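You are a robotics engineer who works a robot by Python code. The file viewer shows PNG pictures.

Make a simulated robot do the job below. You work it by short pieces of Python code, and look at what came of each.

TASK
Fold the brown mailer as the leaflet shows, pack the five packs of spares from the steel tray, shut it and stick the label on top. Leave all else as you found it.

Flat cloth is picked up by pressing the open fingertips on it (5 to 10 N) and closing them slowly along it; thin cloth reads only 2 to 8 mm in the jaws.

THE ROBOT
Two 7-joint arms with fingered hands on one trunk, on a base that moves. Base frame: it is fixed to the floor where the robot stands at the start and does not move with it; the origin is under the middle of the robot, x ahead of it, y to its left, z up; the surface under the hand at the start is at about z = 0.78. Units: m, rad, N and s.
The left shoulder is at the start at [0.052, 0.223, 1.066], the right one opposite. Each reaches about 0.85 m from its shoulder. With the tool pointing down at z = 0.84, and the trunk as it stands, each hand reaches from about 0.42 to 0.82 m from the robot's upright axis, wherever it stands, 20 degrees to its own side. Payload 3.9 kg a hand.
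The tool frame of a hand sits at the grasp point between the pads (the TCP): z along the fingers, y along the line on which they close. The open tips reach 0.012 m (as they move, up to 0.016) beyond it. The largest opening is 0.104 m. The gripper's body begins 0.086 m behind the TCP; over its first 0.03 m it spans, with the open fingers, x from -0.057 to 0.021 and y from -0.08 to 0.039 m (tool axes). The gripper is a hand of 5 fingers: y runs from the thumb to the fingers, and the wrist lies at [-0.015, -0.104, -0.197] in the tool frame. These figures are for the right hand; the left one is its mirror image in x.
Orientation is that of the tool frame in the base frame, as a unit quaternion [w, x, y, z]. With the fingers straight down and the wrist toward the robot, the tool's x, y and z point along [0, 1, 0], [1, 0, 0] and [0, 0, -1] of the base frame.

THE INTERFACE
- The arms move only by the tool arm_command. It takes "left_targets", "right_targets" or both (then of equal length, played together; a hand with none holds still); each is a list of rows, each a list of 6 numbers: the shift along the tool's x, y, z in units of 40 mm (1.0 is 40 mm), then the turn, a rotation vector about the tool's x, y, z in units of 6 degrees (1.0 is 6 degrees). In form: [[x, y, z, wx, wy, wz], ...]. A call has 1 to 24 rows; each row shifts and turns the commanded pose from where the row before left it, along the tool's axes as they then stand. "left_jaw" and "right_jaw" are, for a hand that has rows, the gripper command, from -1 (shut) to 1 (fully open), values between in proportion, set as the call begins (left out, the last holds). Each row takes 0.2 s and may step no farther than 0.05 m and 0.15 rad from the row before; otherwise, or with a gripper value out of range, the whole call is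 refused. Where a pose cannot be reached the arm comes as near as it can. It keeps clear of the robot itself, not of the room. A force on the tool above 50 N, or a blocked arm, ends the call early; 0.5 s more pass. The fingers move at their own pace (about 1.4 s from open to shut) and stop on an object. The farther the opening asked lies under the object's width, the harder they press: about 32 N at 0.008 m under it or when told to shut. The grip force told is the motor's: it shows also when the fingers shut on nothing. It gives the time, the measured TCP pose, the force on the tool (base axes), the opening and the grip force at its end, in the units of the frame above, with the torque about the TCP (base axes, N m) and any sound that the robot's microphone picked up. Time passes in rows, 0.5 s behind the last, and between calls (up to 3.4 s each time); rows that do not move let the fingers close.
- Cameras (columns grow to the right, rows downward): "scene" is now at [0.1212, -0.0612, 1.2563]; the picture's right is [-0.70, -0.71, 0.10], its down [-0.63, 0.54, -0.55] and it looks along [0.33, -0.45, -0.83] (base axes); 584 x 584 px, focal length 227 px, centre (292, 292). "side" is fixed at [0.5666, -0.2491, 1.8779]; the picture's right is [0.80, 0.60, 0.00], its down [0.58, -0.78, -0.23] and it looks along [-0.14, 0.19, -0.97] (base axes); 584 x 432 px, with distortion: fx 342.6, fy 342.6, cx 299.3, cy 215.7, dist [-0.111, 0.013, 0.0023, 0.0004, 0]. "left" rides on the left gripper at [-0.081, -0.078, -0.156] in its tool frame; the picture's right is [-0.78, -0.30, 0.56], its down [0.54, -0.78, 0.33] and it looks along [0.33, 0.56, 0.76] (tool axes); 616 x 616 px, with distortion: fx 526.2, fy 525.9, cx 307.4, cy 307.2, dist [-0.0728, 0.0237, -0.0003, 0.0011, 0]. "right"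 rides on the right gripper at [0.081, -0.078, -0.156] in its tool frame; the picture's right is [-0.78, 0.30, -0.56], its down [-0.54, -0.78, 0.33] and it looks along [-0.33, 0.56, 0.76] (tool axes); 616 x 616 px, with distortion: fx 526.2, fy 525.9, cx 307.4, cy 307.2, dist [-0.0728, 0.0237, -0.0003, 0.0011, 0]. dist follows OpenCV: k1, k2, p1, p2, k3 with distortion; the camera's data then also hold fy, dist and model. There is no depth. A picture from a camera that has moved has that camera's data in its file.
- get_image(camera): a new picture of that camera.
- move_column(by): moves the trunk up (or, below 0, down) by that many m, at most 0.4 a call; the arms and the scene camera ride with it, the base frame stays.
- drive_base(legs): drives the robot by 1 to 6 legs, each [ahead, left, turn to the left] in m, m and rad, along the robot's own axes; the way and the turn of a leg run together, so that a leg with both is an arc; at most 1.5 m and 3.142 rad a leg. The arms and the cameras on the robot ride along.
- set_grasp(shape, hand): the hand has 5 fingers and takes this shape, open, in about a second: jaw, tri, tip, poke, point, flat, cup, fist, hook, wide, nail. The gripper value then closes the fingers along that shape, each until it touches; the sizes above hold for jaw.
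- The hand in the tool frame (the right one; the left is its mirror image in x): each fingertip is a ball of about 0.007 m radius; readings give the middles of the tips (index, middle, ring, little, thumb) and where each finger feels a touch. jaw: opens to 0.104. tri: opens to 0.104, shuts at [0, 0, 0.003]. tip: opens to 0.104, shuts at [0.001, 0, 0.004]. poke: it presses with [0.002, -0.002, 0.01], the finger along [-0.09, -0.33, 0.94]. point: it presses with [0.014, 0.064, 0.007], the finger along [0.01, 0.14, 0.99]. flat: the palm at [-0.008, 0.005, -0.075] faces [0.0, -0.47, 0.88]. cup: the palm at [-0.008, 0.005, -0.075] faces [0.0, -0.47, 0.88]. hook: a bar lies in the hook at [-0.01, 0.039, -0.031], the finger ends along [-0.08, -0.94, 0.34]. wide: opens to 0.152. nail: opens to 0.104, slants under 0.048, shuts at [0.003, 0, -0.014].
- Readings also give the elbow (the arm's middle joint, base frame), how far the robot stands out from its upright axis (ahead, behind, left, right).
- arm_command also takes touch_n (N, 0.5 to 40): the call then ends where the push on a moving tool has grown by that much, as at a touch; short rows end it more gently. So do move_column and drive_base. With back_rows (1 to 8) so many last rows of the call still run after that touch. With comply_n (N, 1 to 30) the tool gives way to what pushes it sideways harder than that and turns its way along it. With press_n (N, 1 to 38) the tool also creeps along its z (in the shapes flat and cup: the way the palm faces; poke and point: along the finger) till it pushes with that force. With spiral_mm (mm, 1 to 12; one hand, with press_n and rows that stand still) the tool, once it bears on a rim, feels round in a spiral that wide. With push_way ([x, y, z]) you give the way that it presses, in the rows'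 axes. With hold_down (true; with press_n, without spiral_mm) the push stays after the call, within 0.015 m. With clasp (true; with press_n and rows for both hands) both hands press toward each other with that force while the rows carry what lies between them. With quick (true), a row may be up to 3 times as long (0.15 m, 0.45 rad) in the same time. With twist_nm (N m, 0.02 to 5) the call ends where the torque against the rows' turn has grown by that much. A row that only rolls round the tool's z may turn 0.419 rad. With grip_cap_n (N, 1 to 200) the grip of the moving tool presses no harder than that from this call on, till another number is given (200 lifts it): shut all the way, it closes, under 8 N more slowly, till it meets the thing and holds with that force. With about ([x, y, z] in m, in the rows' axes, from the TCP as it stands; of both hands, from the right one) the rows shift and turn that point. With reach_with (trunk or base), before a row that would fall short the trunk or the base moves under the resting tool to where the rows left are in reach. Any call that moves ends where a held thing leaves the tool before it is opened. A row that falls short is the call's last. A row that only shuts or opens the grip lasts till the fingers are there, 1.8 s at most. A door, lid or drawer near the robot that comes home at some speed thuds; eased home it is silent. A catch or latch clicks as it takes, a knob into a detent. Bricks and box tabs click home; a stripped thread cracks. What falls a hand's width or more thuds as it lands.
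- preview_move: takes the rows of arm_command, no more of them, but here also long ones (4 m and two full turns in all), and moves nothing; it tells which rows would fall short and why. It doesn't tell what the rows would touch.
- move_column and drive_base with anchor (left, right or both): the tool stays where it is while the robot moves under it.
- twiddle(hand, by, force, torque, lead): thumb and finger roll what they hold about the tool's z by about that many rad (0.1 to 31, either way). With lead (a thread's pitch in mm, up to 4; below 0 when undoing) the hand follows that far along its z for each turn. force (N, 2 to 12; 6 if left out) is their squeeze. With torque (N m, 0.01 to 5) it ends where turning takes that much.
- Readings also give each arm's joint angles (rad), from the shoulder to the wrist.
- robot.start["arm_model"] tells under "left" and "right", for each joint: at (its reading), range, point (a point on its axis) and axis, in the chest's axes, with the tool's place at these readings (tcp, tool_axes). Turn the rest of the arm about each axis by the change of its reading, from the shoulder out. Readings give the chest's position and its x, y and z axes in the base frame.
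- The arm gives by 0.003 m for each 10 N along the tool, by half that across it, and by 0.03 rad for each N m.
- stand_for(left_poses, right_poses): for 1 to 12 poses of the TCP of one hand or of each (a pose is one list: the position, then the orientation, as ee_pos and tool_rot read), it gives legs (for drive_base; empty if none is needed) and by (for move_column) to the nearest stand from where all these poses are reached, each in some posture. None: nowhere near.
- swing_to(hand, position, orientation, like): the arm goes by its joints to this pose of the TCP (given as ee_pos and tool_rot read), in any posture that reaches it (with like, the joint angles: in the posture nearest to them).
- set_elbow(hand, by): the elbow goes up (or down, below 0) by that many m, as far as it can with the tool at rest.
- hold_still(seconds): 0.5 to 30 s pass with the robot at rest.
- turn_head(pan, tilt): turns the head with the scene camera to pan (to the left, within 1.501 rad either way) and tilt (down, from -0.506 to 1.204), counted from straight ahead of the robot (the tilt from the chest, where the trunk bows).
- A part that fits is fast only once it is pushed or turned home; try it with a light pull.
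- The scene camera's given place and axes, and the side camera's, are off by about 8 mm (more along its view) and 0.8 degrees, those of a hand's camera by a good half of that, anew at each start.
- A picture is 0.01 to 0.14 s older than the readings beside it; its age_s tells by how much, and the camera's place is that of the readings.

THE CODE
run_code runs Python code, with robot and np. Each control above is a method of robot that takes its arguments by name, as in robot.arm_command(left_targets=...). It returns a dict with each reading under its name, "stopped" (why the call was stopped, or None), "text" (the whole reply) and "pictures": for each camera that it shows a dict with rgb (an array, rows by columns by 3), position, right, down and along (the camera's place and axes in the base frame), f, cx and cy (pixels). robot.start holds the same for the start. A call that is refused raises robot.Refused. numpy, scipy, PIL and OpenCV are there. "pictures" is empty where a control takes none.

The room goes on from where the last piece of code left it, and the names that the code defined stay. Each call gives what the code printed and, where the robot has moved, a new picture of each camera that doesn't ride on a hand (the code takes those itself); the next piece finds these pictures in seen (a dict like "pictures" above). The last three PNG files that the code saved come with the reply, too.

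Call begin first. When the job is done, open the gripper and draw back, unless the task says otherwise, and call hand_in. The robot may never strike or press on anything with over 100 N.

Request:
begin()

```text
The code runs in /workdir/runs/start0.
time: 0.0
left_ee_pos: [0.5003, -0.0548, 0.9448]
left_tool_rot: [-0.001, 0.706, 0.708, 0.0]
left_contact_force: [-0.5, 0.0, 0.2]
left_wrist_torque: [0.01, 0.0, 0.01]
left_opening: 0.1036
left_finger_force: 0.0
left_shape: jaw
left_fingertips: [[-0.0054, 0.058, 0.0022], [0.0104, 0.0595, 0.0042], [0.0279, 0.0604, -0.0002], [0.0425, 0.0575, -0.0196], [-0.0003, -0.0587, 0.0015]]
left_joint angles: [1.553, 0.101, -1.152, 1.735, 0.775, -1.906, 1.312]
left_elbow: [0.379, 0.237, 1.0234]
right_ee_pos: [0.3761, -0.4077, 0.9087]
right_tool_rot: [-0.002, 0.707, 0.708, 0.0]
right_contact_force: [-0.5, -0.6, -0.5]
right_wrist_torque: [0.0, 0.0, -0.01]
right_opening: 0.1034
right_finger_force: 0.1
right_shape: jaw
right_fingertips: [[0.0058, 0.0576, 0.0025], [-0.0109, 0.0587, 0.0033], [-0.0284, 0.0588, 0.0002], [-0.0424, 0.0569, -0.019], [0.0008, -0.0595, 0.001]]
right_joint angles: [0.298, 2.37, -0.548, 2.288, 1.569, -0.281, 0.691]
right_elbow: [0.0372, -0.4576, 1.2939]
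trunk travel left (down, up): [-0.189, 0.202]
robot x, y, heading: [0.0046, 0.0021, -0.001]
stands out: [0.577, 0.419, 0.3, 0.535]
chest position: [0.0141, -0.0019, 1.0709]
chest axes: [[0.9891, 0.0003, -0.1474], [0.0, 1.0, 0.0019], [0.1474, -0.0019, 0.9891]]
head pan, tilt: [-0.782, 0.878]
at 0 s; pictures: scene, side
```

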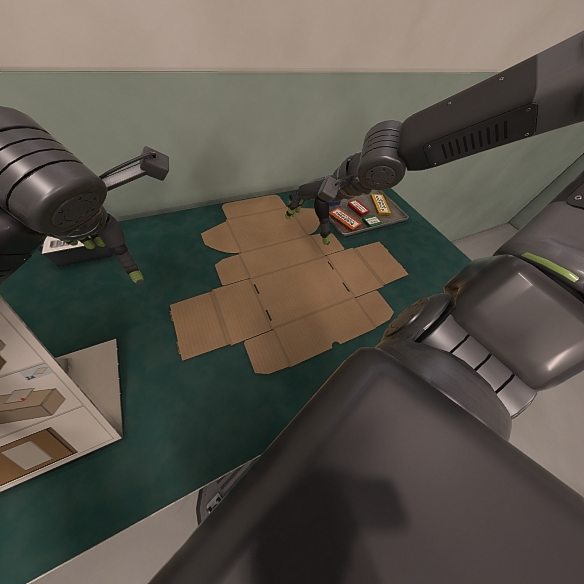

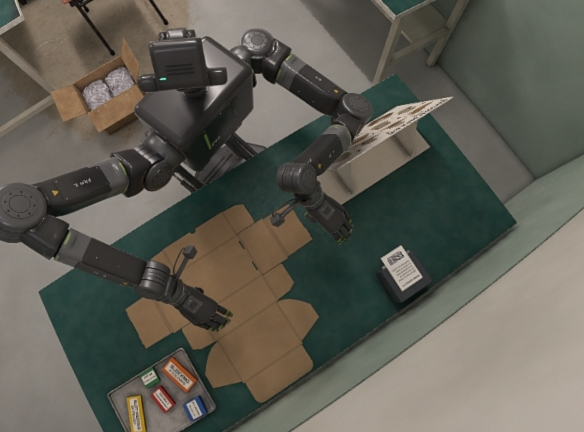

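```python
from PIL import Image
import cv2, os
print(robot.start.keys())
print(robot.start['arm_model'])
def save(p,name,s=2):
    im=Image.fromarray(np.asarray(p['rgb']).astype(np.uint8))
    im=im.resize((int(im.width*s),int(im.height*s)),Image.LANCZOS); im.save(name)
for c in ['left','right','side']:
    r=robot.get_image(camera=c)
    p=r['pictures'][c]
    print(c,{k:v for k,v in p.items() if k!='rgb'})
    save(p,c+'.png',2 if c=='side' else 1.5)
```

```text
dict_keys(['stopped', 'text', 'time', 'left_ee_pos', 'left_tool_rot', 'left_contact_force', 'left_wrist_torque', 'left_opening', 'left_finger_force', 'left_shape', 'left_fingertips', 'left_joint angles', 'left_elbow', 'right_ee_pos', 'right_tool_rot', 'right_contact_force', 'right_wrist_torque', 'right_opening', 'right_finger_force', 'right_shape', 'right_fingertips', 'right_joint angles', 'right_elbow', 'trunk travel left (down, up)', 'robot x, y, heading', 'stands out', 'chest position', 'chest axes', 'head pan, tilt', 'pictures', 'arm_model'])
{'left': {'at': [1.55404, 0.10175, -1.15122, 1.73416, 0.77423, -1.90538, 1.31266], 'range': [[-1.15192, 2.96706], [-0.40143, 2.56563], [-2.56563, 2.56563], [0.03491, 2.51327], [-2.86234, 2.86234], [-2.00713, 2.00713], [-3.00197, 3.00197]], 'point': [[0.0388, 0.1556, 0.0002], [0.0389, 0.2251, 0.0001], [0.1366, 0.235, -0.0015], [0.3667, 0.2401, 0.003], [0.3804, 0.1509, 0.0432], [0.3672, -0.0367, 0.1264], [0.4064, -0.0368, 0.0878]], 'axis': [[-0.0003, -1.0, 0.0019], [0.0158, 0.0019, 0.9999], [-0.9947, -0.1012, 0.0159], [0.0268, -0.407, -0.913], [0.0643, 0.9122, -0.4047], [-0.6782, -0.2575, -0.6883], [-0.7126, 0.0015, 0.7016]], 'slides': [False, False, False, False, False, False, False], 'tcp': [0.4995, -0.0521, -0.0533], 'tool_axes': [[-0.0005, 1.0, -0.0026], [0.9892, 0.0009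, 0.1468], [0.1468, -0.0025, -0.9892]]}, 'right': {'at': [0.2981, 2.36928, -0.54803, 2.2876, 1.56853, -0.28117, 0.69167], 'range': [[-1.15192, 2.96706], [-0.40143, 2.56563], [-2.56563, 2.56563], [0.03491, 2.51327], [-2.86234, 2.86234], [-2.00713, 2.00713], [-3.00197, 3.00197]], 'point': [[0.0387, -0.1515, 0.0008], [0.0387, -0.221, 0.0009], [0.018, -0.2894, 0.0683], [-0.0121, -0.4566, 0.2237], [0.0776, -0.455, 0.1822], [0.2492, -0.4189, 0.0748], [0.2884, -0.4189, 0.0362]], 'axis': [[-0.0003, -1.0, 0.0019], [-0.9556, -0.0003, -0.2948], [-0.2113, -0.6964, 0.6858], [0.3225, 0.6127, 0.7215], [0.8344, 0.1758, -0.5223], [0.4476, -0.7691, 0.4562], [0.7124, -0.0016, -0.7017]], 'slides': [False, False, False, False, False, False, False], 'tcp': [0.3815, -0.4043, -0.105], 'tool_axes': [[-0.0001, 1.0, -0.0023], [0.9892, 0.0004, 0.1467], [0.1467, -0.0023, -0.9892]]}}
left {'position': array([ 0.4229, -0.1368,  1.099 ]), 'right': array([-0.2961, -0.775 , -0.5583]), 'down': array([-0.7774,  0.5351, -0.3306]), 'along': array([ 0.555 ,  0.3361, -0.7609]), 'f': 526.2, 'cx': 307.4, 'cy': 307.2, 'fy': 525.9, 'dist': array([-0.0728,  0.0237, -0.0003,  0.0011,  0.    ]), 'model': 'radial', 'age_s': 0.022}
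right {'position': array([ 0.2997, -0.325 ,  1.066 ]), 'right': array([ 0.2988, -0.7762,  0.5551]), 'down': array([-0.7759, -0.5363, -0.3323]), 'along': array([ 0.5556, -0.3314, -0.7626]), 'f': 526.2, 'cx': 307.4, 'cy': 307.2, 'fy': 525.9, 'dist': array([-0.0728,  0.0237, -0.0003,  0.0011,  0.    ]), 'model': 'radial', 'age_s': 0.043}
side {'position': array([ 0.5666, -0.2491,  1.8779]), 'right': array([0.8027, 0.5963, 0.    ]), 'down': array([ 0.5798, -0.7805, -0.2336]), 'along': array([-0.1393,  0.1875, -0.9723]), 'f': 342.6, 'cx': 299.3, 'cy': 215.7, 'fy': 342.6, 'dist': array([-0.111 ,  0.013 ,  0.0023,  0.0004,  0.    ]), 'model': 'radial', 'age_s': 0.035}
at 0 s; pictures: left.png, right.png, side.png
```

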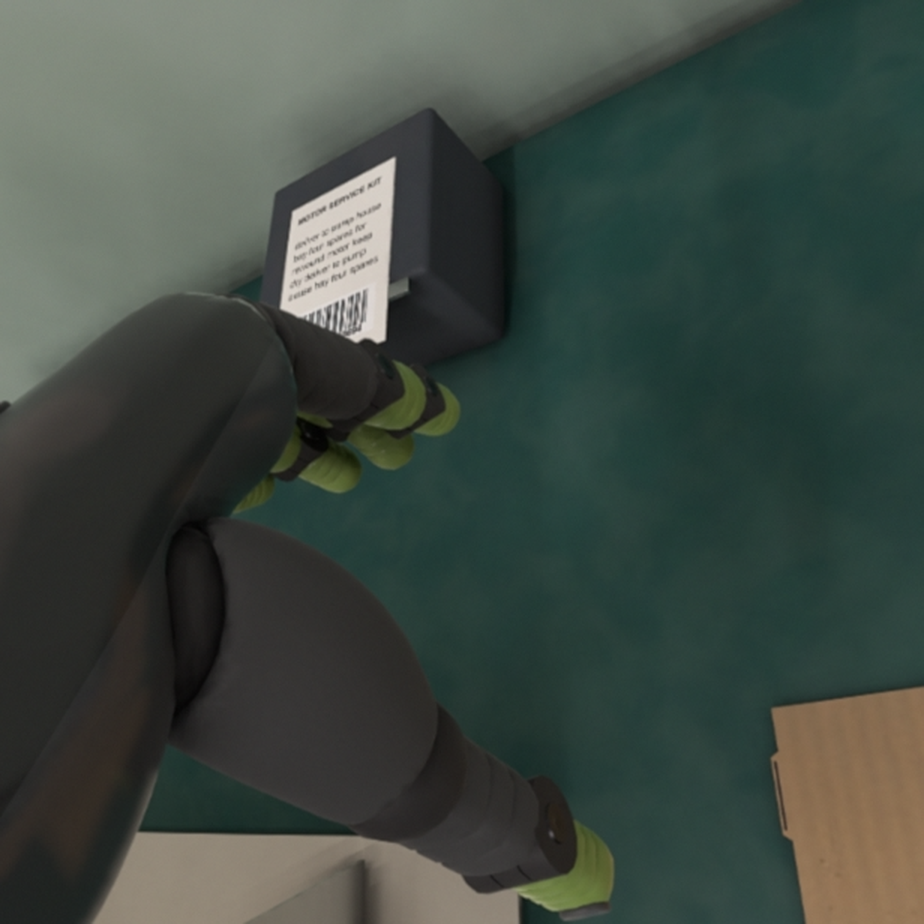

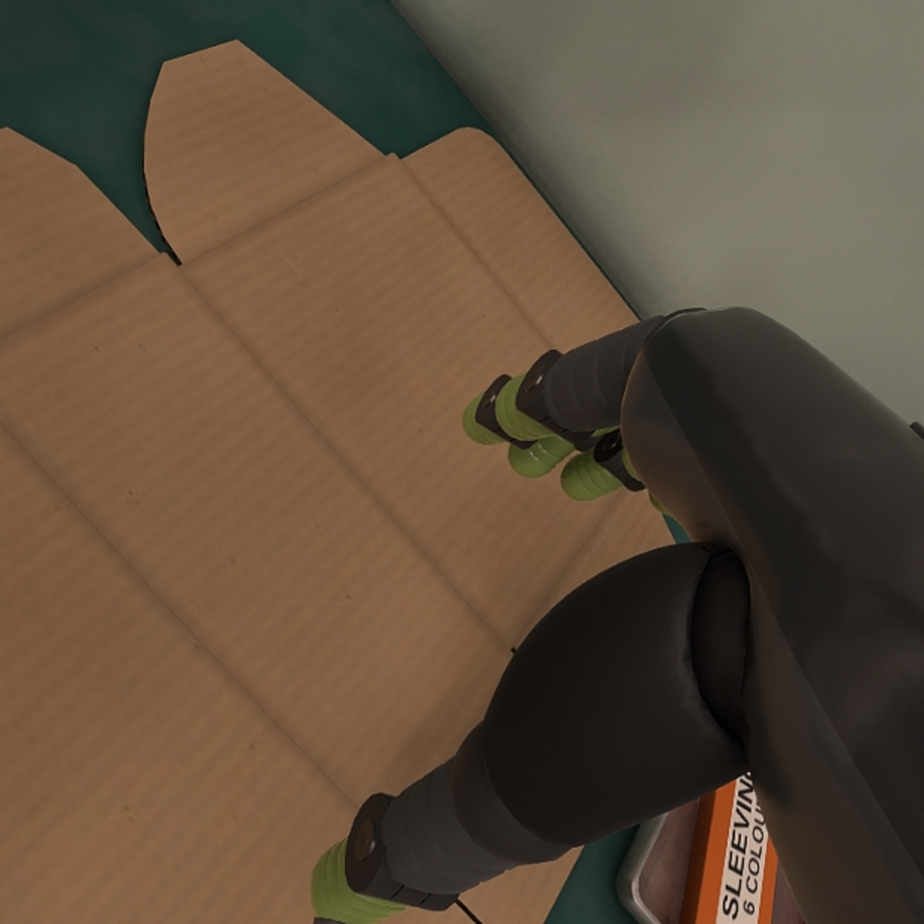

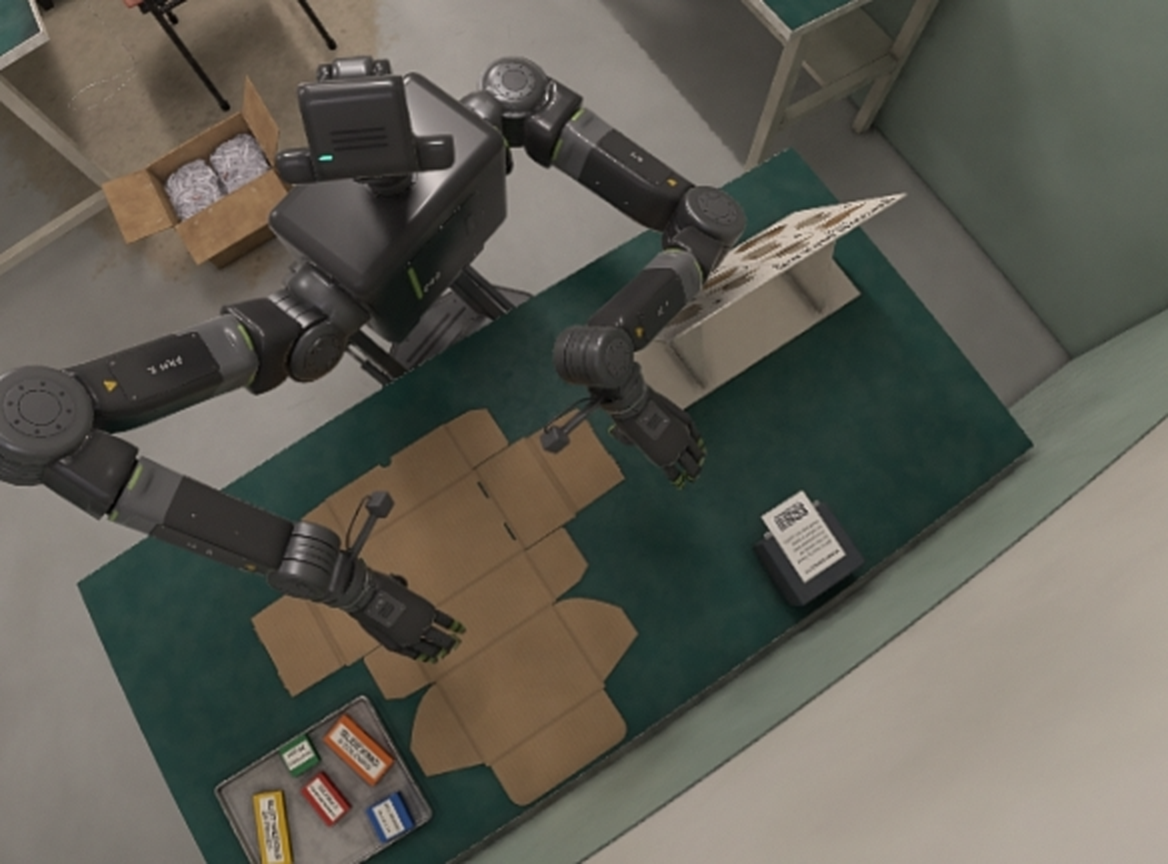

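```python
r=robot.turn_head(pan=0.35,tilt=0.75)
print(r['text'])
p=robot.get_image(camera='scene')['pictures']['scene']
print({k:v for k,v in p.items() if k!='rgb'})
save(p,'scene.png',2)
```

```text
time: 1.8
left_ee_pos: [0.5006, -0.0552, 0.9447]
left_tool_rot: [-0.002, 0.707, 0.707, 0.0]
left_contact_force: [-0.2, -0.4, 0.9]
left_wrist_torque: [0.02, -0.01, 0.0]
left_opening: 0.1036
left_finger_force: 0.1
left_shape: jaw
left_fingertips: [[-0.0054, 0.058, 0.0022], [0.0104, 0.0595, 0.0042], [0.0279, 0.0604, -0.0002], [0.0425, 0.0575, -0.0196], [-0.0003, -0.0587, 0.0015]]
left_joint angles: [1.555, 0.099, -1.152, 1.731, 0.775, -1.906, 1.311]
left_elbow: [0.379, 0.237, 1.0234]
right_ee_pos: [0.3763, -0.408, 0.9085]
right_tool_rot: [-0.003, 0.707, 0.708, -0.001]
right_contact_force: [0.5, 0.6, 0.2]
right_wrist_torque: [0.02, 0.01, 0.01]
right_opening: 0.1034
right_finger_force: 0.0
right_shape: jaw
right_fingertips: [[0.0058, 0.0576, 0.0025], [-0.0109, 0.0587, 0.0033], [-0.0284, 0.0588, 0.0002], [-0.0424, 0.0569, -0.019], [0.0008, -0.0595, 0.001]]
right_joint angles: [0.298, 2.367, -0.548, 2.285, 1.576, -0.283, 0.684]
right_elbow: [0.0362, -0.4567, 1.2936]
trunk travel left (down, up): [-0.189, 0.202]
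robot x, y, heading: [0.0046, 0.0021, -0.001]
stands out: [0.577, 0.419, 0.299, 0.536]
chest position: [0.0141, -0.0018, 1.0709]
chest axes: [[0.9891, 0.0003, -0.1474], [0.0, 1.0, 0.0019], [0.1474, -0.0019, 0.9891]]
head pan, tilt: [0.351, 0.749]
{'position': array([0.1485, 0.0287, 1.2638]), 'right': array([ 0.3393, -0.9392, -0.0524]), 'down': array([-0.7407, -0.2324, -0.6303]), 'along': array([ 0.5798,  0.2526, -0.7746]), 'f': 227.2, 'cx': 292.0, 'cy': 292.0, 'age_s': 0.027}
at 2 s; pictures: scene, side, scene.png
```

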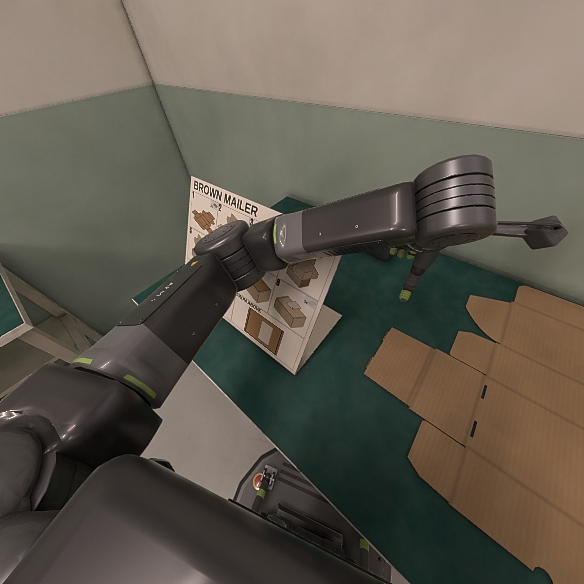

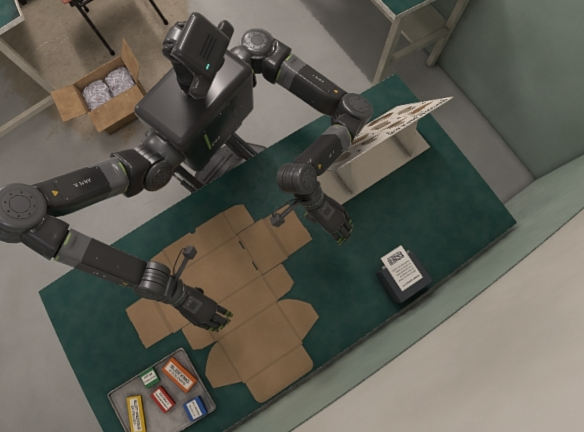

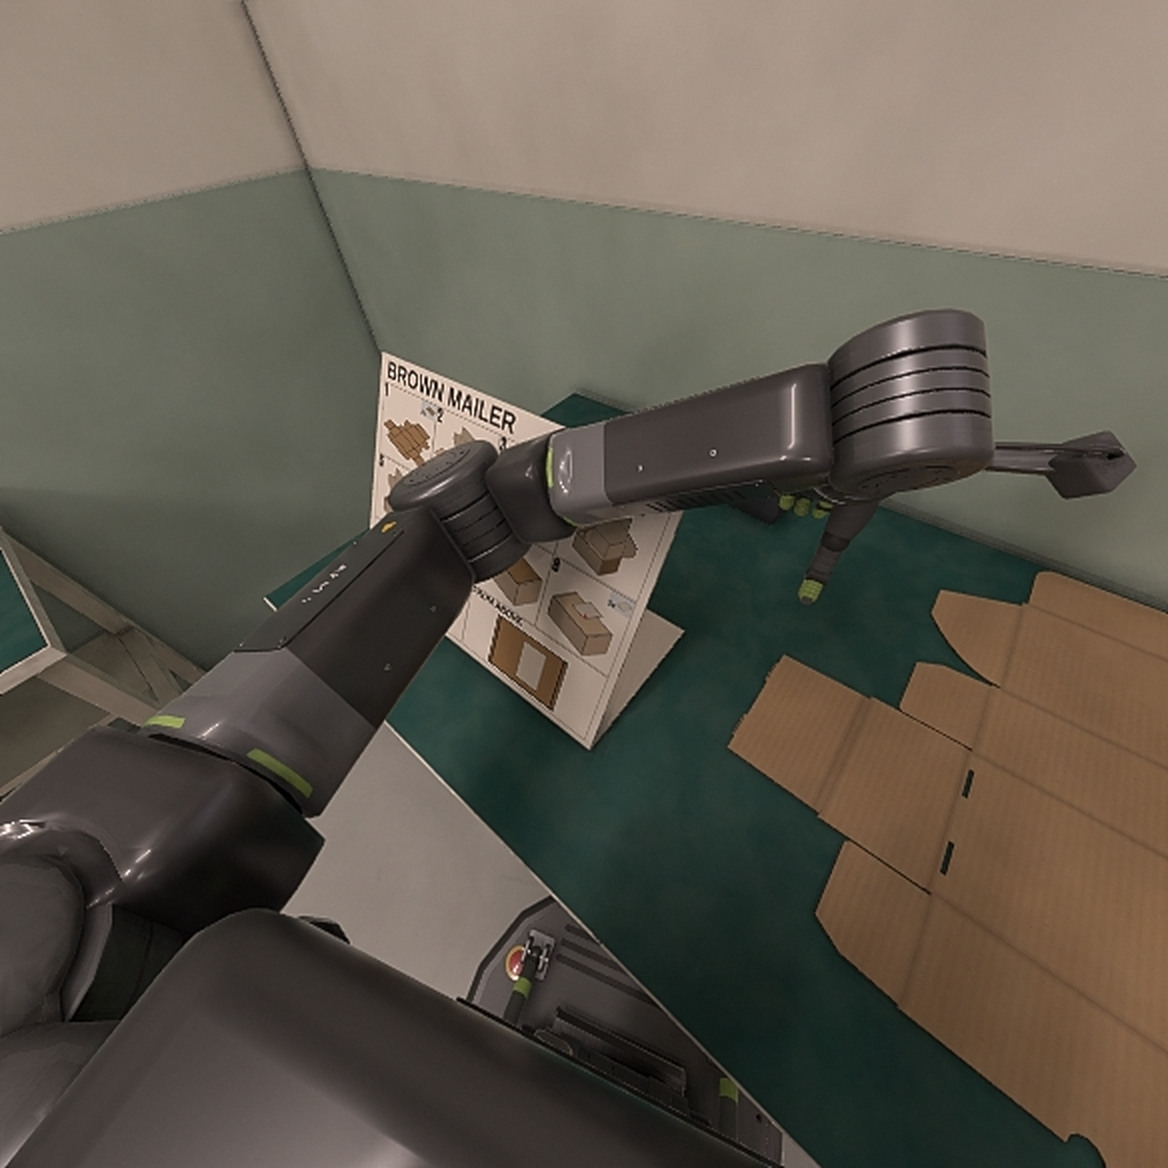

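```python
from scipy.spatial.transform import Rotation as Rot
np.set_printoptions(precision=4,suppress=True,linewidth=160)
def Kd(p):
    K=np.array([[p['f'],0,p['cx']],[0,p.get('fy',p['f']),p['cy']],[0,0,1.]])
    d=np.array(p.get('dist',np.zeros(5)),float)
    return K,d
def Rc(p):
    R=np.stack([p['right'],p['down'],p['along']],1).astype(float)
    u,s,vt=np.linalg.svd(R); return u@vt
def ray(p,uv):
    K,d=Kd(p)
    n=cv2.undistortPointsIter(np.array(uv,float).reshape(-1,1,2),K,d,None,None,(cv2.TERM_CRITERIA_COUNT|cv2.TERM_CRITERIA_EPS,50,1e-9)).reshape(-1,2)
    v=np.c_[n,np.ones(len(n))]@Rc(p).T
    return v/np.linalg.norm(v,axis=1,keepdims=True)
def onz(p,uv,z):
    v=ray(p,uv); o=np.array(p['position'])
    t=(z-o[2])/v[:,2]
    return o+v*t[:,None]
def proj(p,X):
    K,d=Kd(p)
    Xc=(np.array(X,float).reshape(-1,3)-p['position'])@Rc(p)
    uv,_=cv2.projectPoints(Xc,np.zeros(3),np.zeros(3),K,d)
    return uv.reshape(-1,2)
def tri(obs):
    A=np.zeros((3,3));b=np.zeros(3)
    for p,uv in obs:
        v=ray(p,uv)[0]; M=np.eye(3)-np.outer(v,v); A+=M; b+=M@np.array(p['position'])
    X=np.linalg.solve(A,b)
    return X,[float(np.linalg.norm(proj(p,X)[0]-uv)) for p,uv in obs]
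def ortho(p,x0,x1,y0,y1,z,res=0.001):
    # picture: up = +x, left = +y
    xs=np.arange(x1,x0,-res); ys=np.arange(y1,y0,-res)
    Y,X=np.meshgrid(ys,xs)
    P=np.stack([X.ravel(),Y.ravel(),np.full(X.size,z)],1)
    Xc=(P-p['position'])@Rc(p)
    K,d=Kd(p)
    zz=np.maximum(Xc[:,2],1e-6)
    a=Xc[:,0]/zz;b=Xc[:,1]/zz;r2=a*a+b*b
    f=1+d[0]*r2+d[1]*r2*r2
    u=a*f+2*d[2]*a*b+d[3]*(r2+2*a*a); v=b*f+d[2]*(r2+2*b*b)+2*d[3]*a*b
    u=u*K[0,0]+K[0,2]; v=v*K[1,1]+K[1,2]
    u[(Xc[:,2]<=0)|(r2>4)]=-10
    return cv2.remap(np.asarray(p['rgb']).astype(np.uint8),u.reshape(X.shape).astype(np.float32),v.reshape(X.shape).astype(np.float32),cv2.INTER_CUBIC)
def grid(im,x0,x1,y0,y1,res,step=0.05):
    im=im.copy()
    for x in np.arange(np.ceil(x0/step)*step,x1,step):
        r=int(round((x1-x)/res)); ov=im.copy(); cv2.line(ov,(0,r),(im.shape[1],r),(255,255,0),1); im=cv2.addWeighted(ov,.35,im,.65,0); cv2.putText(im,'%.2f'%x,(2,r-2),0,0.4,(255,255,0),1)
    for y in np.arange(np.ceil(y0/step)*step,y1,step):
        c=int(round((y1-y)/res)); ov=im.copy(); cv2.line(ov,(c,0),(c,im.shape[0]),(0,255,255),1); im=cv2.addWeighted(ov,.35,im,.65,0); cv2.putText(im,'%.2f'%y,(c+2,12),0,0.4,(0,255,255),1)
    return im
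def so(p,name,x0,x1,y0,y1,z,res=0.001,step=0.05):
    Image.fromarray(grid(ortho(p,x0,x1,y0,y1,z,res),x0,x1,y0,y1,res,step)).save(name)
sc=p; sd=seen['side']
print('leaflet TL',tri([(sc,(191,176)),(sd,(453,97.5))]))
print('blank corner',tri([(sc,(390,328)),(sd,(312,239))]))
print('base BR back',tri([(sc,(342,315.5)),(sd,(340,204))]))
so(sd,'o_side.png',0.1,0.85,-0.95,0.55,0.78,0.00125)
so(robot.start['pictures']['scene'],'o_scene.png',0.1,0.85,-0.95,0.1,0.78,0.001)
```

```text
leaflet TL (array([0.5924, 0.4636, 1.028 ]), [0.4911150862336686, 0.364852460772117])
blank corner (array([ 0.487 , -0.0747,  0.7664]), [0.8084267799988104, 0.5520317781739817])
base BR back (array([0.4881, 0.0582, 0.7771]), [7.446238650625474, 5.5900823234970565])
at 2 s; pictures: o_side.png, o_scene.png
```

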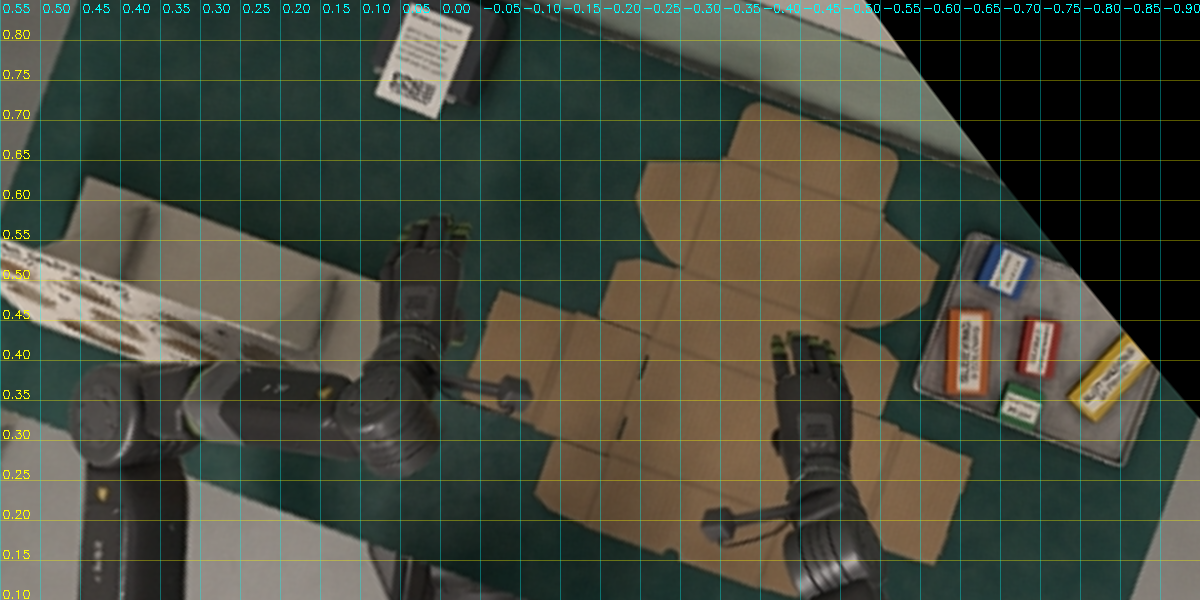

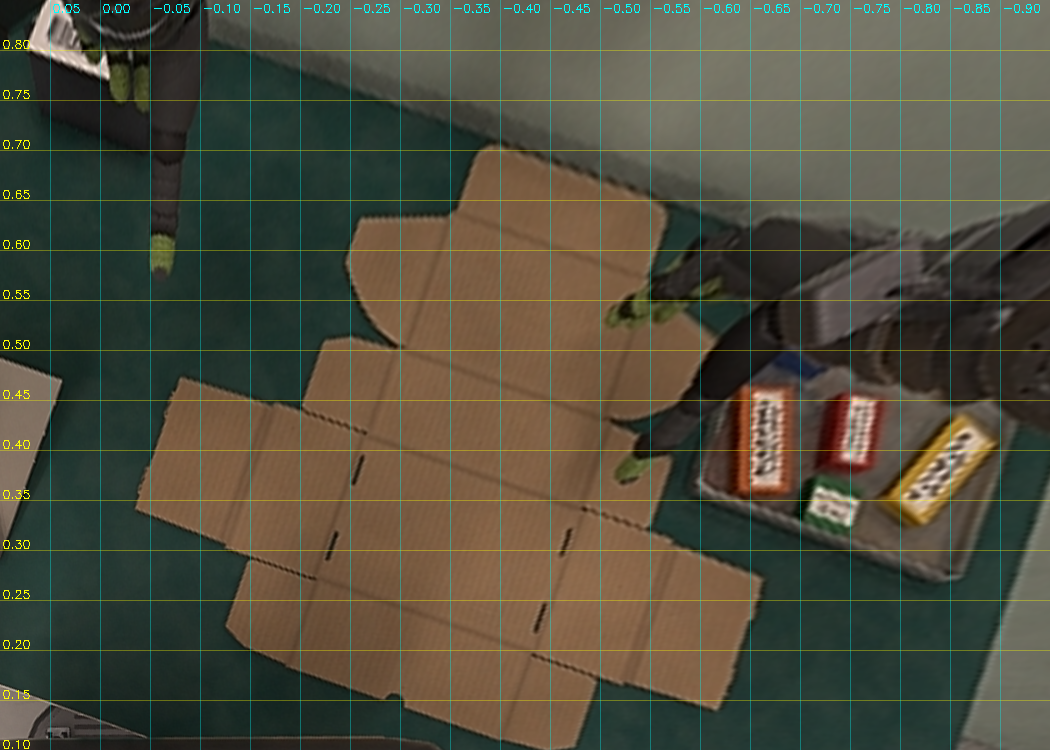

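```python
S={'last':r}
def upd(r):
    if 'left_ee_pos' in r: S['last']=r
    return r
def q2R(q): return Rot.from_quat([q[1],q[2],q[3],q[0]]).as_matrix()
def R2q(R):
    q=Rot.from_matrix(R).as_quat(); return [float(q[3]),float(q[0]),float(q[1]),float(q[2])]
def pose(h):
    r=S['last']; return np.array(r[h+'_ee_pos'],float),q2R(r[h+'_tool_rot'])
def interp(p0,R0,p1,R1,step=0.03,astep=0.12,n=None):
    rv=Rot.from_matrix(R0.T@R1).as_rotvec()
    if n is None: n=int(max(1,np.ceil(np.linalg.norm(p1-p0)/step),np.ceil(np.linalg.norm(rv)/astep)))
    return [(p0+(p1-p0)*i/n,R0@Rot.from_rotvec(rv*i/n).as_matrix()) for i in range(1,n+1)]
def torows(p0,R0,path):
    rows=[]
    for p,R in path:
        rows.append([float(v) for v in np.r_[R0.T@(p-p0)/0.04,Rot.from_matrix(R0.T@R).as_rotvec()/np.radians(6)]])
        p0,R0=p,R
    return rows
def brief(r,hs=('left','right')):
    s='t=%.1f stop=%s'%(r['time'],r['stopped'])
    for h in hs:
        s+='\n  %s p=%s F=%s open=%.4f grip=%.1f elbow=%s'%(h,np.array(r[h+'_ee_pos']),r[h+'_contact_force'],r[h+'_opening'],r[h+'_finger_force'],np.array(r[h+'_elbow']))
    known=('time','left_','right_','trunk','robot x','stands out','chest','head pan')
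    for l in r['text'].split('\n'):
        if not l.startswith(known) or 'touch' in l: s+='\n  >> '+l
    print(s)
Rdown=np.array([[0,1,0],[1,0,0],[0,0,-1.]]).T
p0,R0=pose('left')
path=interp(p0,R0,p0+[0,0,0.25],R0)
pv=robot.preview_move(left_targets=torows(p0,R0,path))
print(pv)
```

```text
{'stopped': None, 'text': 'every row is in reach\nleft fingertips at the last pose, as now bent (base frame): [[0.557, -0.06, 1.192], [0.558, -0.043, 1.191], [0.559, -0.026, 1.195], [0.556, -0.011, 1.214], [0.44, -0.054, 1.193]]', 'every row is in reach': '', 'left fingertips at the last pose, as now bent (base frame)': [[0.557, -0.06, 1.192], [0.558, -0.043, 1.191], [0.559, -0.026, 1.195], [0.556, -0.011, 1.214], [0.44, -0.054, 1.193]], 'pictures': {}}
at 2 s; pictures: scene, side
```

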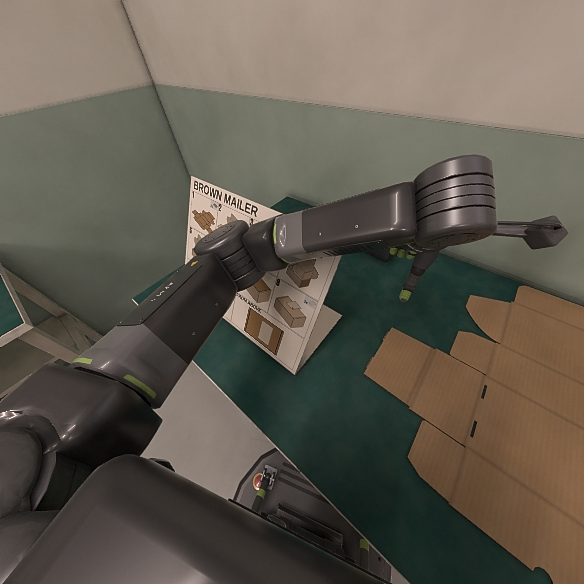

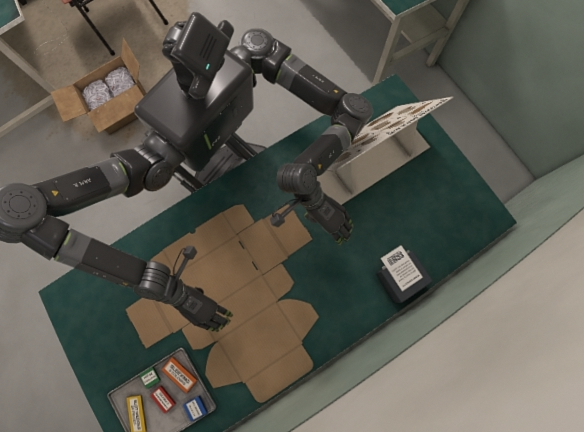

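```python
def go(h,p=None,R=None,step=0.03,astep=0.12,n=None,jaw=None,quiet=False,**kw):
    p0,R0=pose(h)
    p=p0 if p is None else np.array(p,float); R=R0 if R is None else R
    rows=torows(p0,R0,interp(p0,R0,p,R,step,astep,n))
    for i in range(0,len(rows),24):
        a={h+'_targets':rows[i:i+24]}
        if jaw is not None: a[h+'_jaw']=float(jaw)
        r=upd(robot.arm_command(**a,**kw))
        if r['stopped']: break
    if not quiet: brief(r,(h,))
    return r
r=go('left',p0+[0,0,0.25])
r=upd(robot.set_elbow(hand='left',by=0.25)); brief(r)
p=robot.get_image(camera='scene')['pictures']['scene']
Image.fromarray(p['rgb'][150:400,150:400]).resize((1000,1000),Image.LANCZOS).save('scene.png')
```

```text
t=4.6 stop=None
  left p=[ 0.4976 -0.0563  1.1936] F=[-1.0, 0.0, 0.4] open=0.1038 grip=0.0 elbow=[0.3138 0.2243 1.262 ]
  >> left joints allow a turn about the tool's z of: [1.92, -0.873]
t=6.3 stop=None
  left p=[ 0.4981 -0.0564  1.1947] F=[0.5, -0.3, -0.3] open=0.1038 grip=0.1 elbow=[0.1908 0.1814 1.3618]
  right p=[ 0.3754 -0.4083  0.9091] F=[-0.3, 1.3, 0.8] open=0.1034 grip=0.0 elbow=[ 0.0349 -0.4565  1.2939]
  >> left hand out of reach, approached as far as the arm can: row 1
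at 6 s; pictures: scene, side, scene.png
```

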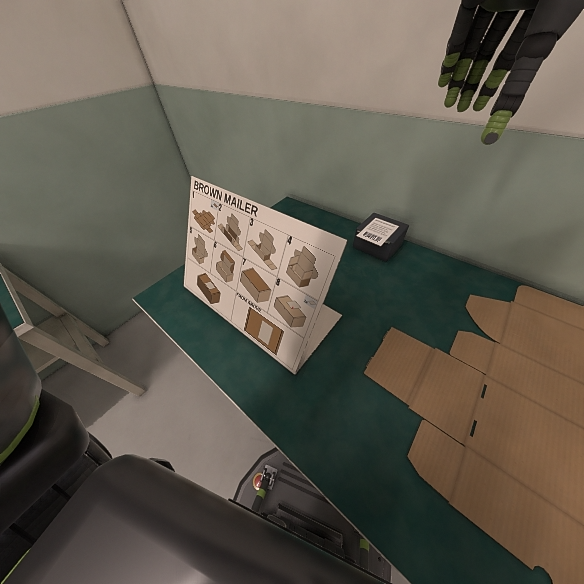

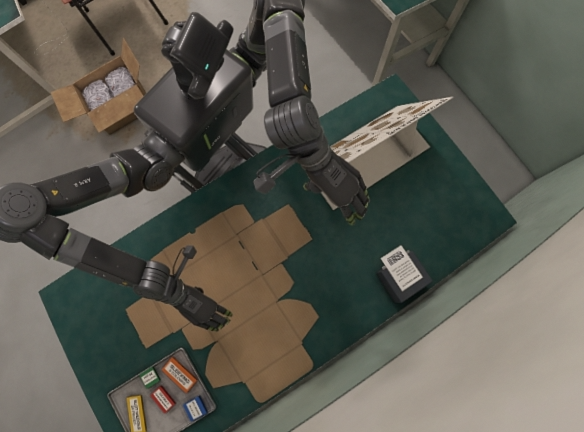

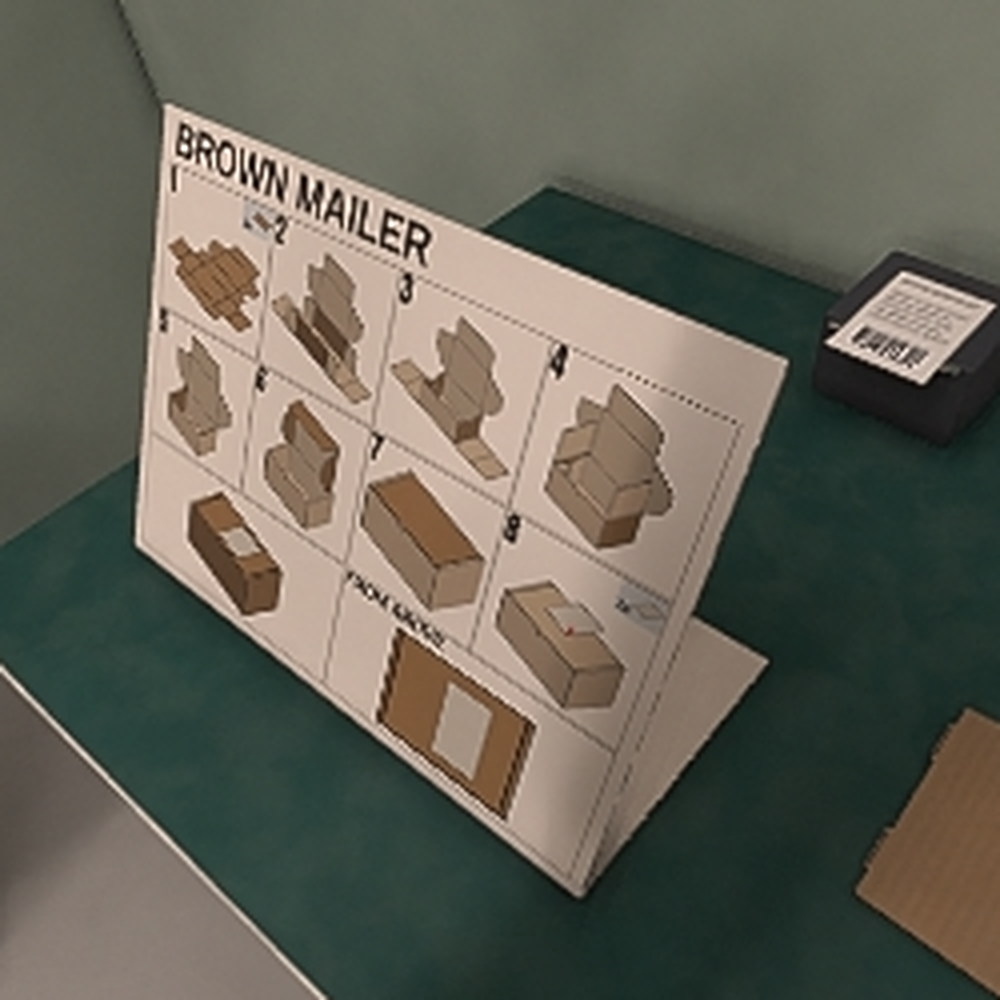

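```python
sc=p; sd=seen['side']
TL=tri([(sc,(191.5,175.8)),(sd,(453,97.5))]); print(TL)
BL=onz(sc,(183.8,286.5),0.78)[0]; BR=onz(sc,(295.5,374.3),0.78)[0]; print(BL,BR)
TL=TL[0]; TR=TL+BR-BL; print(TR,proj(sc,TR),proj(sd,TR))
AM=robot.start['arm_model']
def fk(h,q,chest=None,full=False):
    m=AM[h]; R=np.eye(3); t=np.zeros(3); pts=[];axs=[]
    for i in range(7):
        pt=R@np.array(m['point'][i])+t; ax=R@np.array(m['axis'][i]); ax/=np.linalg.norm(ax)
        pts.append(pt);axs.append(ax)
        Q=Rot.from_rotvec(ax*(q[i]-m['at'][i])).as_matrix()
        R=Q@R; t=Q@(t-pt)+pt
    p=R@np.array(m['tcp'])+t; Rt=R@np.array(m['tool_axes']).T
    if chest is None: chest=(np.array(S['last']['chest position']),np.array(S['last']['chest axes']).T)
    cp,cR=chest
    if full: return cR@p+cp,cR@Rt,np.array(pts)@cR.T+cp,np.array(axs)@cR.T
    return cR@p+cp,cR@Rt
for h in ('left','right'):
    a=fk(h,S['last'][h+'_joint angles'],full=True); print(a[0],pose(h)[0]); print(a[1]-pose(h)[1]); print(a[2])
def ik(h,p,R,q0,chest=None,iters=100,margin=0.03):
    q=np.array(q0,float); lo=np.array(AM[h]['range'])[:,0]+margin; hi=np.array(AM[h]['range'])[:,1]-margin
    for it in range(iters):
        pp,RR,pts,axs=fk(h,q,chest,True)
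        e=np.r_[p-pp,0.3*Rot.from_matrix(R@RR.T).as_rotvec()]
        if np.linalg.norm(e)<3e-4: return q,np.linalg.norm(e)
        J=np.vstack([np.cross(axs,pp-pts).T,0.3*axs.T])
        W=np.ones(7)
        for k in range(2):
            Jw=J*W; dq=W*(Jw.T@np.linalg.solve(Jw@Jw.T+1e-3*np.eye(6),e))
            blk=((q<=lo+1e-6)&(dq<0))|((q>=hi-1e-6)&(dq>0))
            if not blk.any(): break
            W[blk]=0
        m=np.abs(dq).max()
        if m>0.3: dq*=0.3/m
        q=np.clip(q+dq,lo,hi)
    return q,np.linalg.norm(e)
CAM={'left':(np.array([-0.081,-0.078,-0.156]),np.array([[-0.78,-0.30,0.56],[0.54,-0.78,0.33],[0.33,0.56,0.76]]).T),
     'right':(np.array([0.081,-0.078,-0.156]),np.array([[-0.78,0.30,-0.56],[-0.54,-0.78,0.33],[-0.33,0.56,0.76]]).T)}
def vcam(h,p,R):
    o,C=CAM[h]; C=R@C
    return dict(position=p+R@o,right=C[:,0],down=C[:,1],along=C[:,2],f=526.2,fy=525.9,cx=307.4,cy=307.2,dist=np.array([-0.0728,0.0237,-0.0003,0.0011,0]))
def Rz(d): return Rot.from_euler('z',d,degrees=True).as_matrix()
def Ry(d): return Rot.from_euler('y',d,degrees=True).as_matrix()
def Rx(d): return Rot.from_euler('x',d,degrees=True).as_matrix()
for yaw,pit,pos in [(45,0,(0.3,0.25,1.0)),(60,0,(0.3,0.2,1.0)),(60,-10,(0.33,0.15,1.02)),(70,-10,(0.33,0.15,1.02))]:
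    R=Rz(yaw)@Ry(pit)@Rdown
    print(yaw,pit,proj(vcam('left',np.array(pos),R),[TL,TR,BR,BL]).round().tolist(), ik('left',np.array(pos),R,S['last']['left_joint angles']))
    print('  right',proj(vcam('right',np.array(pos),R),[TL,TR,BR,BL]).round().tolist(), ik('right',np.array(pos),R,S['last']['right_joint angles']))
```

```text
(array([0.5925, 0.4628, 1.0285]), [0.6450235490837432, 0.480187719275262])
[0.4351 0.4934 0.78  ] [0.3004 0.1026 0.78  ]
[0.4577 0.072  1.0285] [[338.5752 236.2429]] [[338.6969 172.0468]]
[ 0.4943 -0.0562  1.1953] [ 0.4981 -0.0564  1.1947]
[[ 0.0029  0.0001  0.0006]
 [ 0.     -0.0028 -0.0003]
 [-0.0004  0.0006 -0.0001]]
[[ 0.0499  0.1519  1.0664]
 [ 0.0499  0.2214  1.0665]
 [ 0.0873  0.2138  1.157 ]
 [ 0.1857  0.1807  1.3624]
 [ 0.2533  0.1123  1.3853]
 [ 0.39   -0.0411  1.3927]
 [ 0.4231 -0.0412  1.3487]]
[ 0.3741 -0.4074  0.9116] [ 0.3754 -0.4083  0.9091]
[[ 0.0014  0.0001  0.0051]
 [ 0.     -0.0014 -0.0026]
 [-0.0026  0.0051 -0.0001]]
[[ 0.0499 -0.1552  1.0662]
 [ 0.0499 -0.2247  1.0662]
 [ 0.0394 -0.2931  1.1359]
 [ 0.0325 -0.4602  1.2941]
 [ 0.1153 -0.4587  1.24  ]
 [ 0.2694 -0.4227  1.1088]
 [ 0.3026 -0.4226  1.0648]]
45 0 [[194.0, -102.0], [1897.0, -527.0], [755.0, 558.0], [292.0, 250.0]] (array([ 2.9371,  0.8728, -2.1912,  2.4833,  1.8179, -1.6593,  2.098 ]), np.float64(0.02346750738743434))
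  right [[527.0, 14.0], [716.0, 651.0], [196.0, 680.0], [196.0, 155.0]] (array([-1.1219,  2.5356,  1.7676,  2.302 ,  1.3203, -1.0496,  1.2545]), np.float64(0.23467824733611864))
60 0 [[259.0, -185.0], [1322.0, -82.0], [630.0, 561.0], [311.0, 187.0]] (array([ 2.9356,  0.5457, -2.1748,  2.4598,  2.0158, -1.557 ,  2.5031]), np.float64(6.371027066035087e-05))
  right [[579.0, 64.0], [680.0, 673.0], [135.0, 619.0], [258.0, 151.0]] (array([-1.1219,  2.5356,  1.7706,  2.2853,  1.4116, -0.977 ,  0.9458]), np.float64(0.17894124272994938))
60 -10 [[274.0, -36.0], [739.0, 128.0], [562.0, 614.0], [319.0, 258.0]] (array([ 2.9328,  0.2257, -2.1395,  2.2832,  2.0598, -1.567 ,  2.5403]), np.float64(5.220690190815762e-05))
  right [[457.0, 77.0], [572.0, 559.0], [48.0, 611.0], [178.0, 172.0]] (array([-1.1219,  2.5356,  1.7591,  2.2765,  1.3384, -0.936 ,  0.921 ]), np.float64(0.10893109830304204))
70 -10 [[343.0, -94.0], [811.0, 189.0], [546.0, 617.0], [360.0, 222.0]] (array([ 2.9317,  0.1598, -2.1911,  2.2048,  2.1629, -1.5935,  2.6083]), np.float64(7.203410216796015e-05))
  right [[506.0, 134.0], [576.0, 620.0], [34.0, 603.0], [228.0, 202.0]] (array([-1.1219,  2.5356,  1.762 ,  2.2318,  1.439 , -0.8548,  0.6871]), np.float64(0.10479320100654467))
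at 6 s; pictures: none, as the robot has not moved
```

```python
r=upd(robot.set_grasp(shape='fist',hand='left'))
def pv(h,p,R,**k):
    p0,R0=pose(h); t=robot.preview_move(**{h+'_targets':torows(p0,R0,interp(p0,R0,np.array(p,float),R,0.04,0.14))})['text']; print(t); return t
R=Rz(55)@Ry(-15)@Rdown
t=pv('left',(0.35,0.13,1.12),R)
if 'every row' in t:
    go('left',(0.35,0.13,1.12),R)
    go('left',(0.34,0.14,1.04),R)
    pl=robot.get_image(camera='left')['pictures']['left']; save(pl,'left.png',2)
```

```text
every row is in reach
left fingertips at the last pose, as now bent (base frame): [[0.344, 0.112, 1.171], [0.33, 0.12, 1.169], [0.315, 0.125, 1.173], [0.304, 0.132, 1.177], [0.376, 0.133, 1.145]]
t=10.8 stop=None
  left p=[0.3512 0.1322 1.1185] F=[0.6, -0.9, -0.3] open=0.0960 grip=0.0 elbow=[0.1731 0.3001 1.3627]
  >> left joints allow a turn about the tool's z of: [4.887, -1.047]
t=11.8 stop=None
  left p=[0.3416 0.1377 1.0399] F=[0.6, -0.3, -0.5] open=0.0960 grip=0.0 elbow=[0.2002 0.2817 1.3564]
  >> left joints allow a turn about the tool's z of: [5.411, -0.873]
at 12 s; pictures: scene, side, left.png
```

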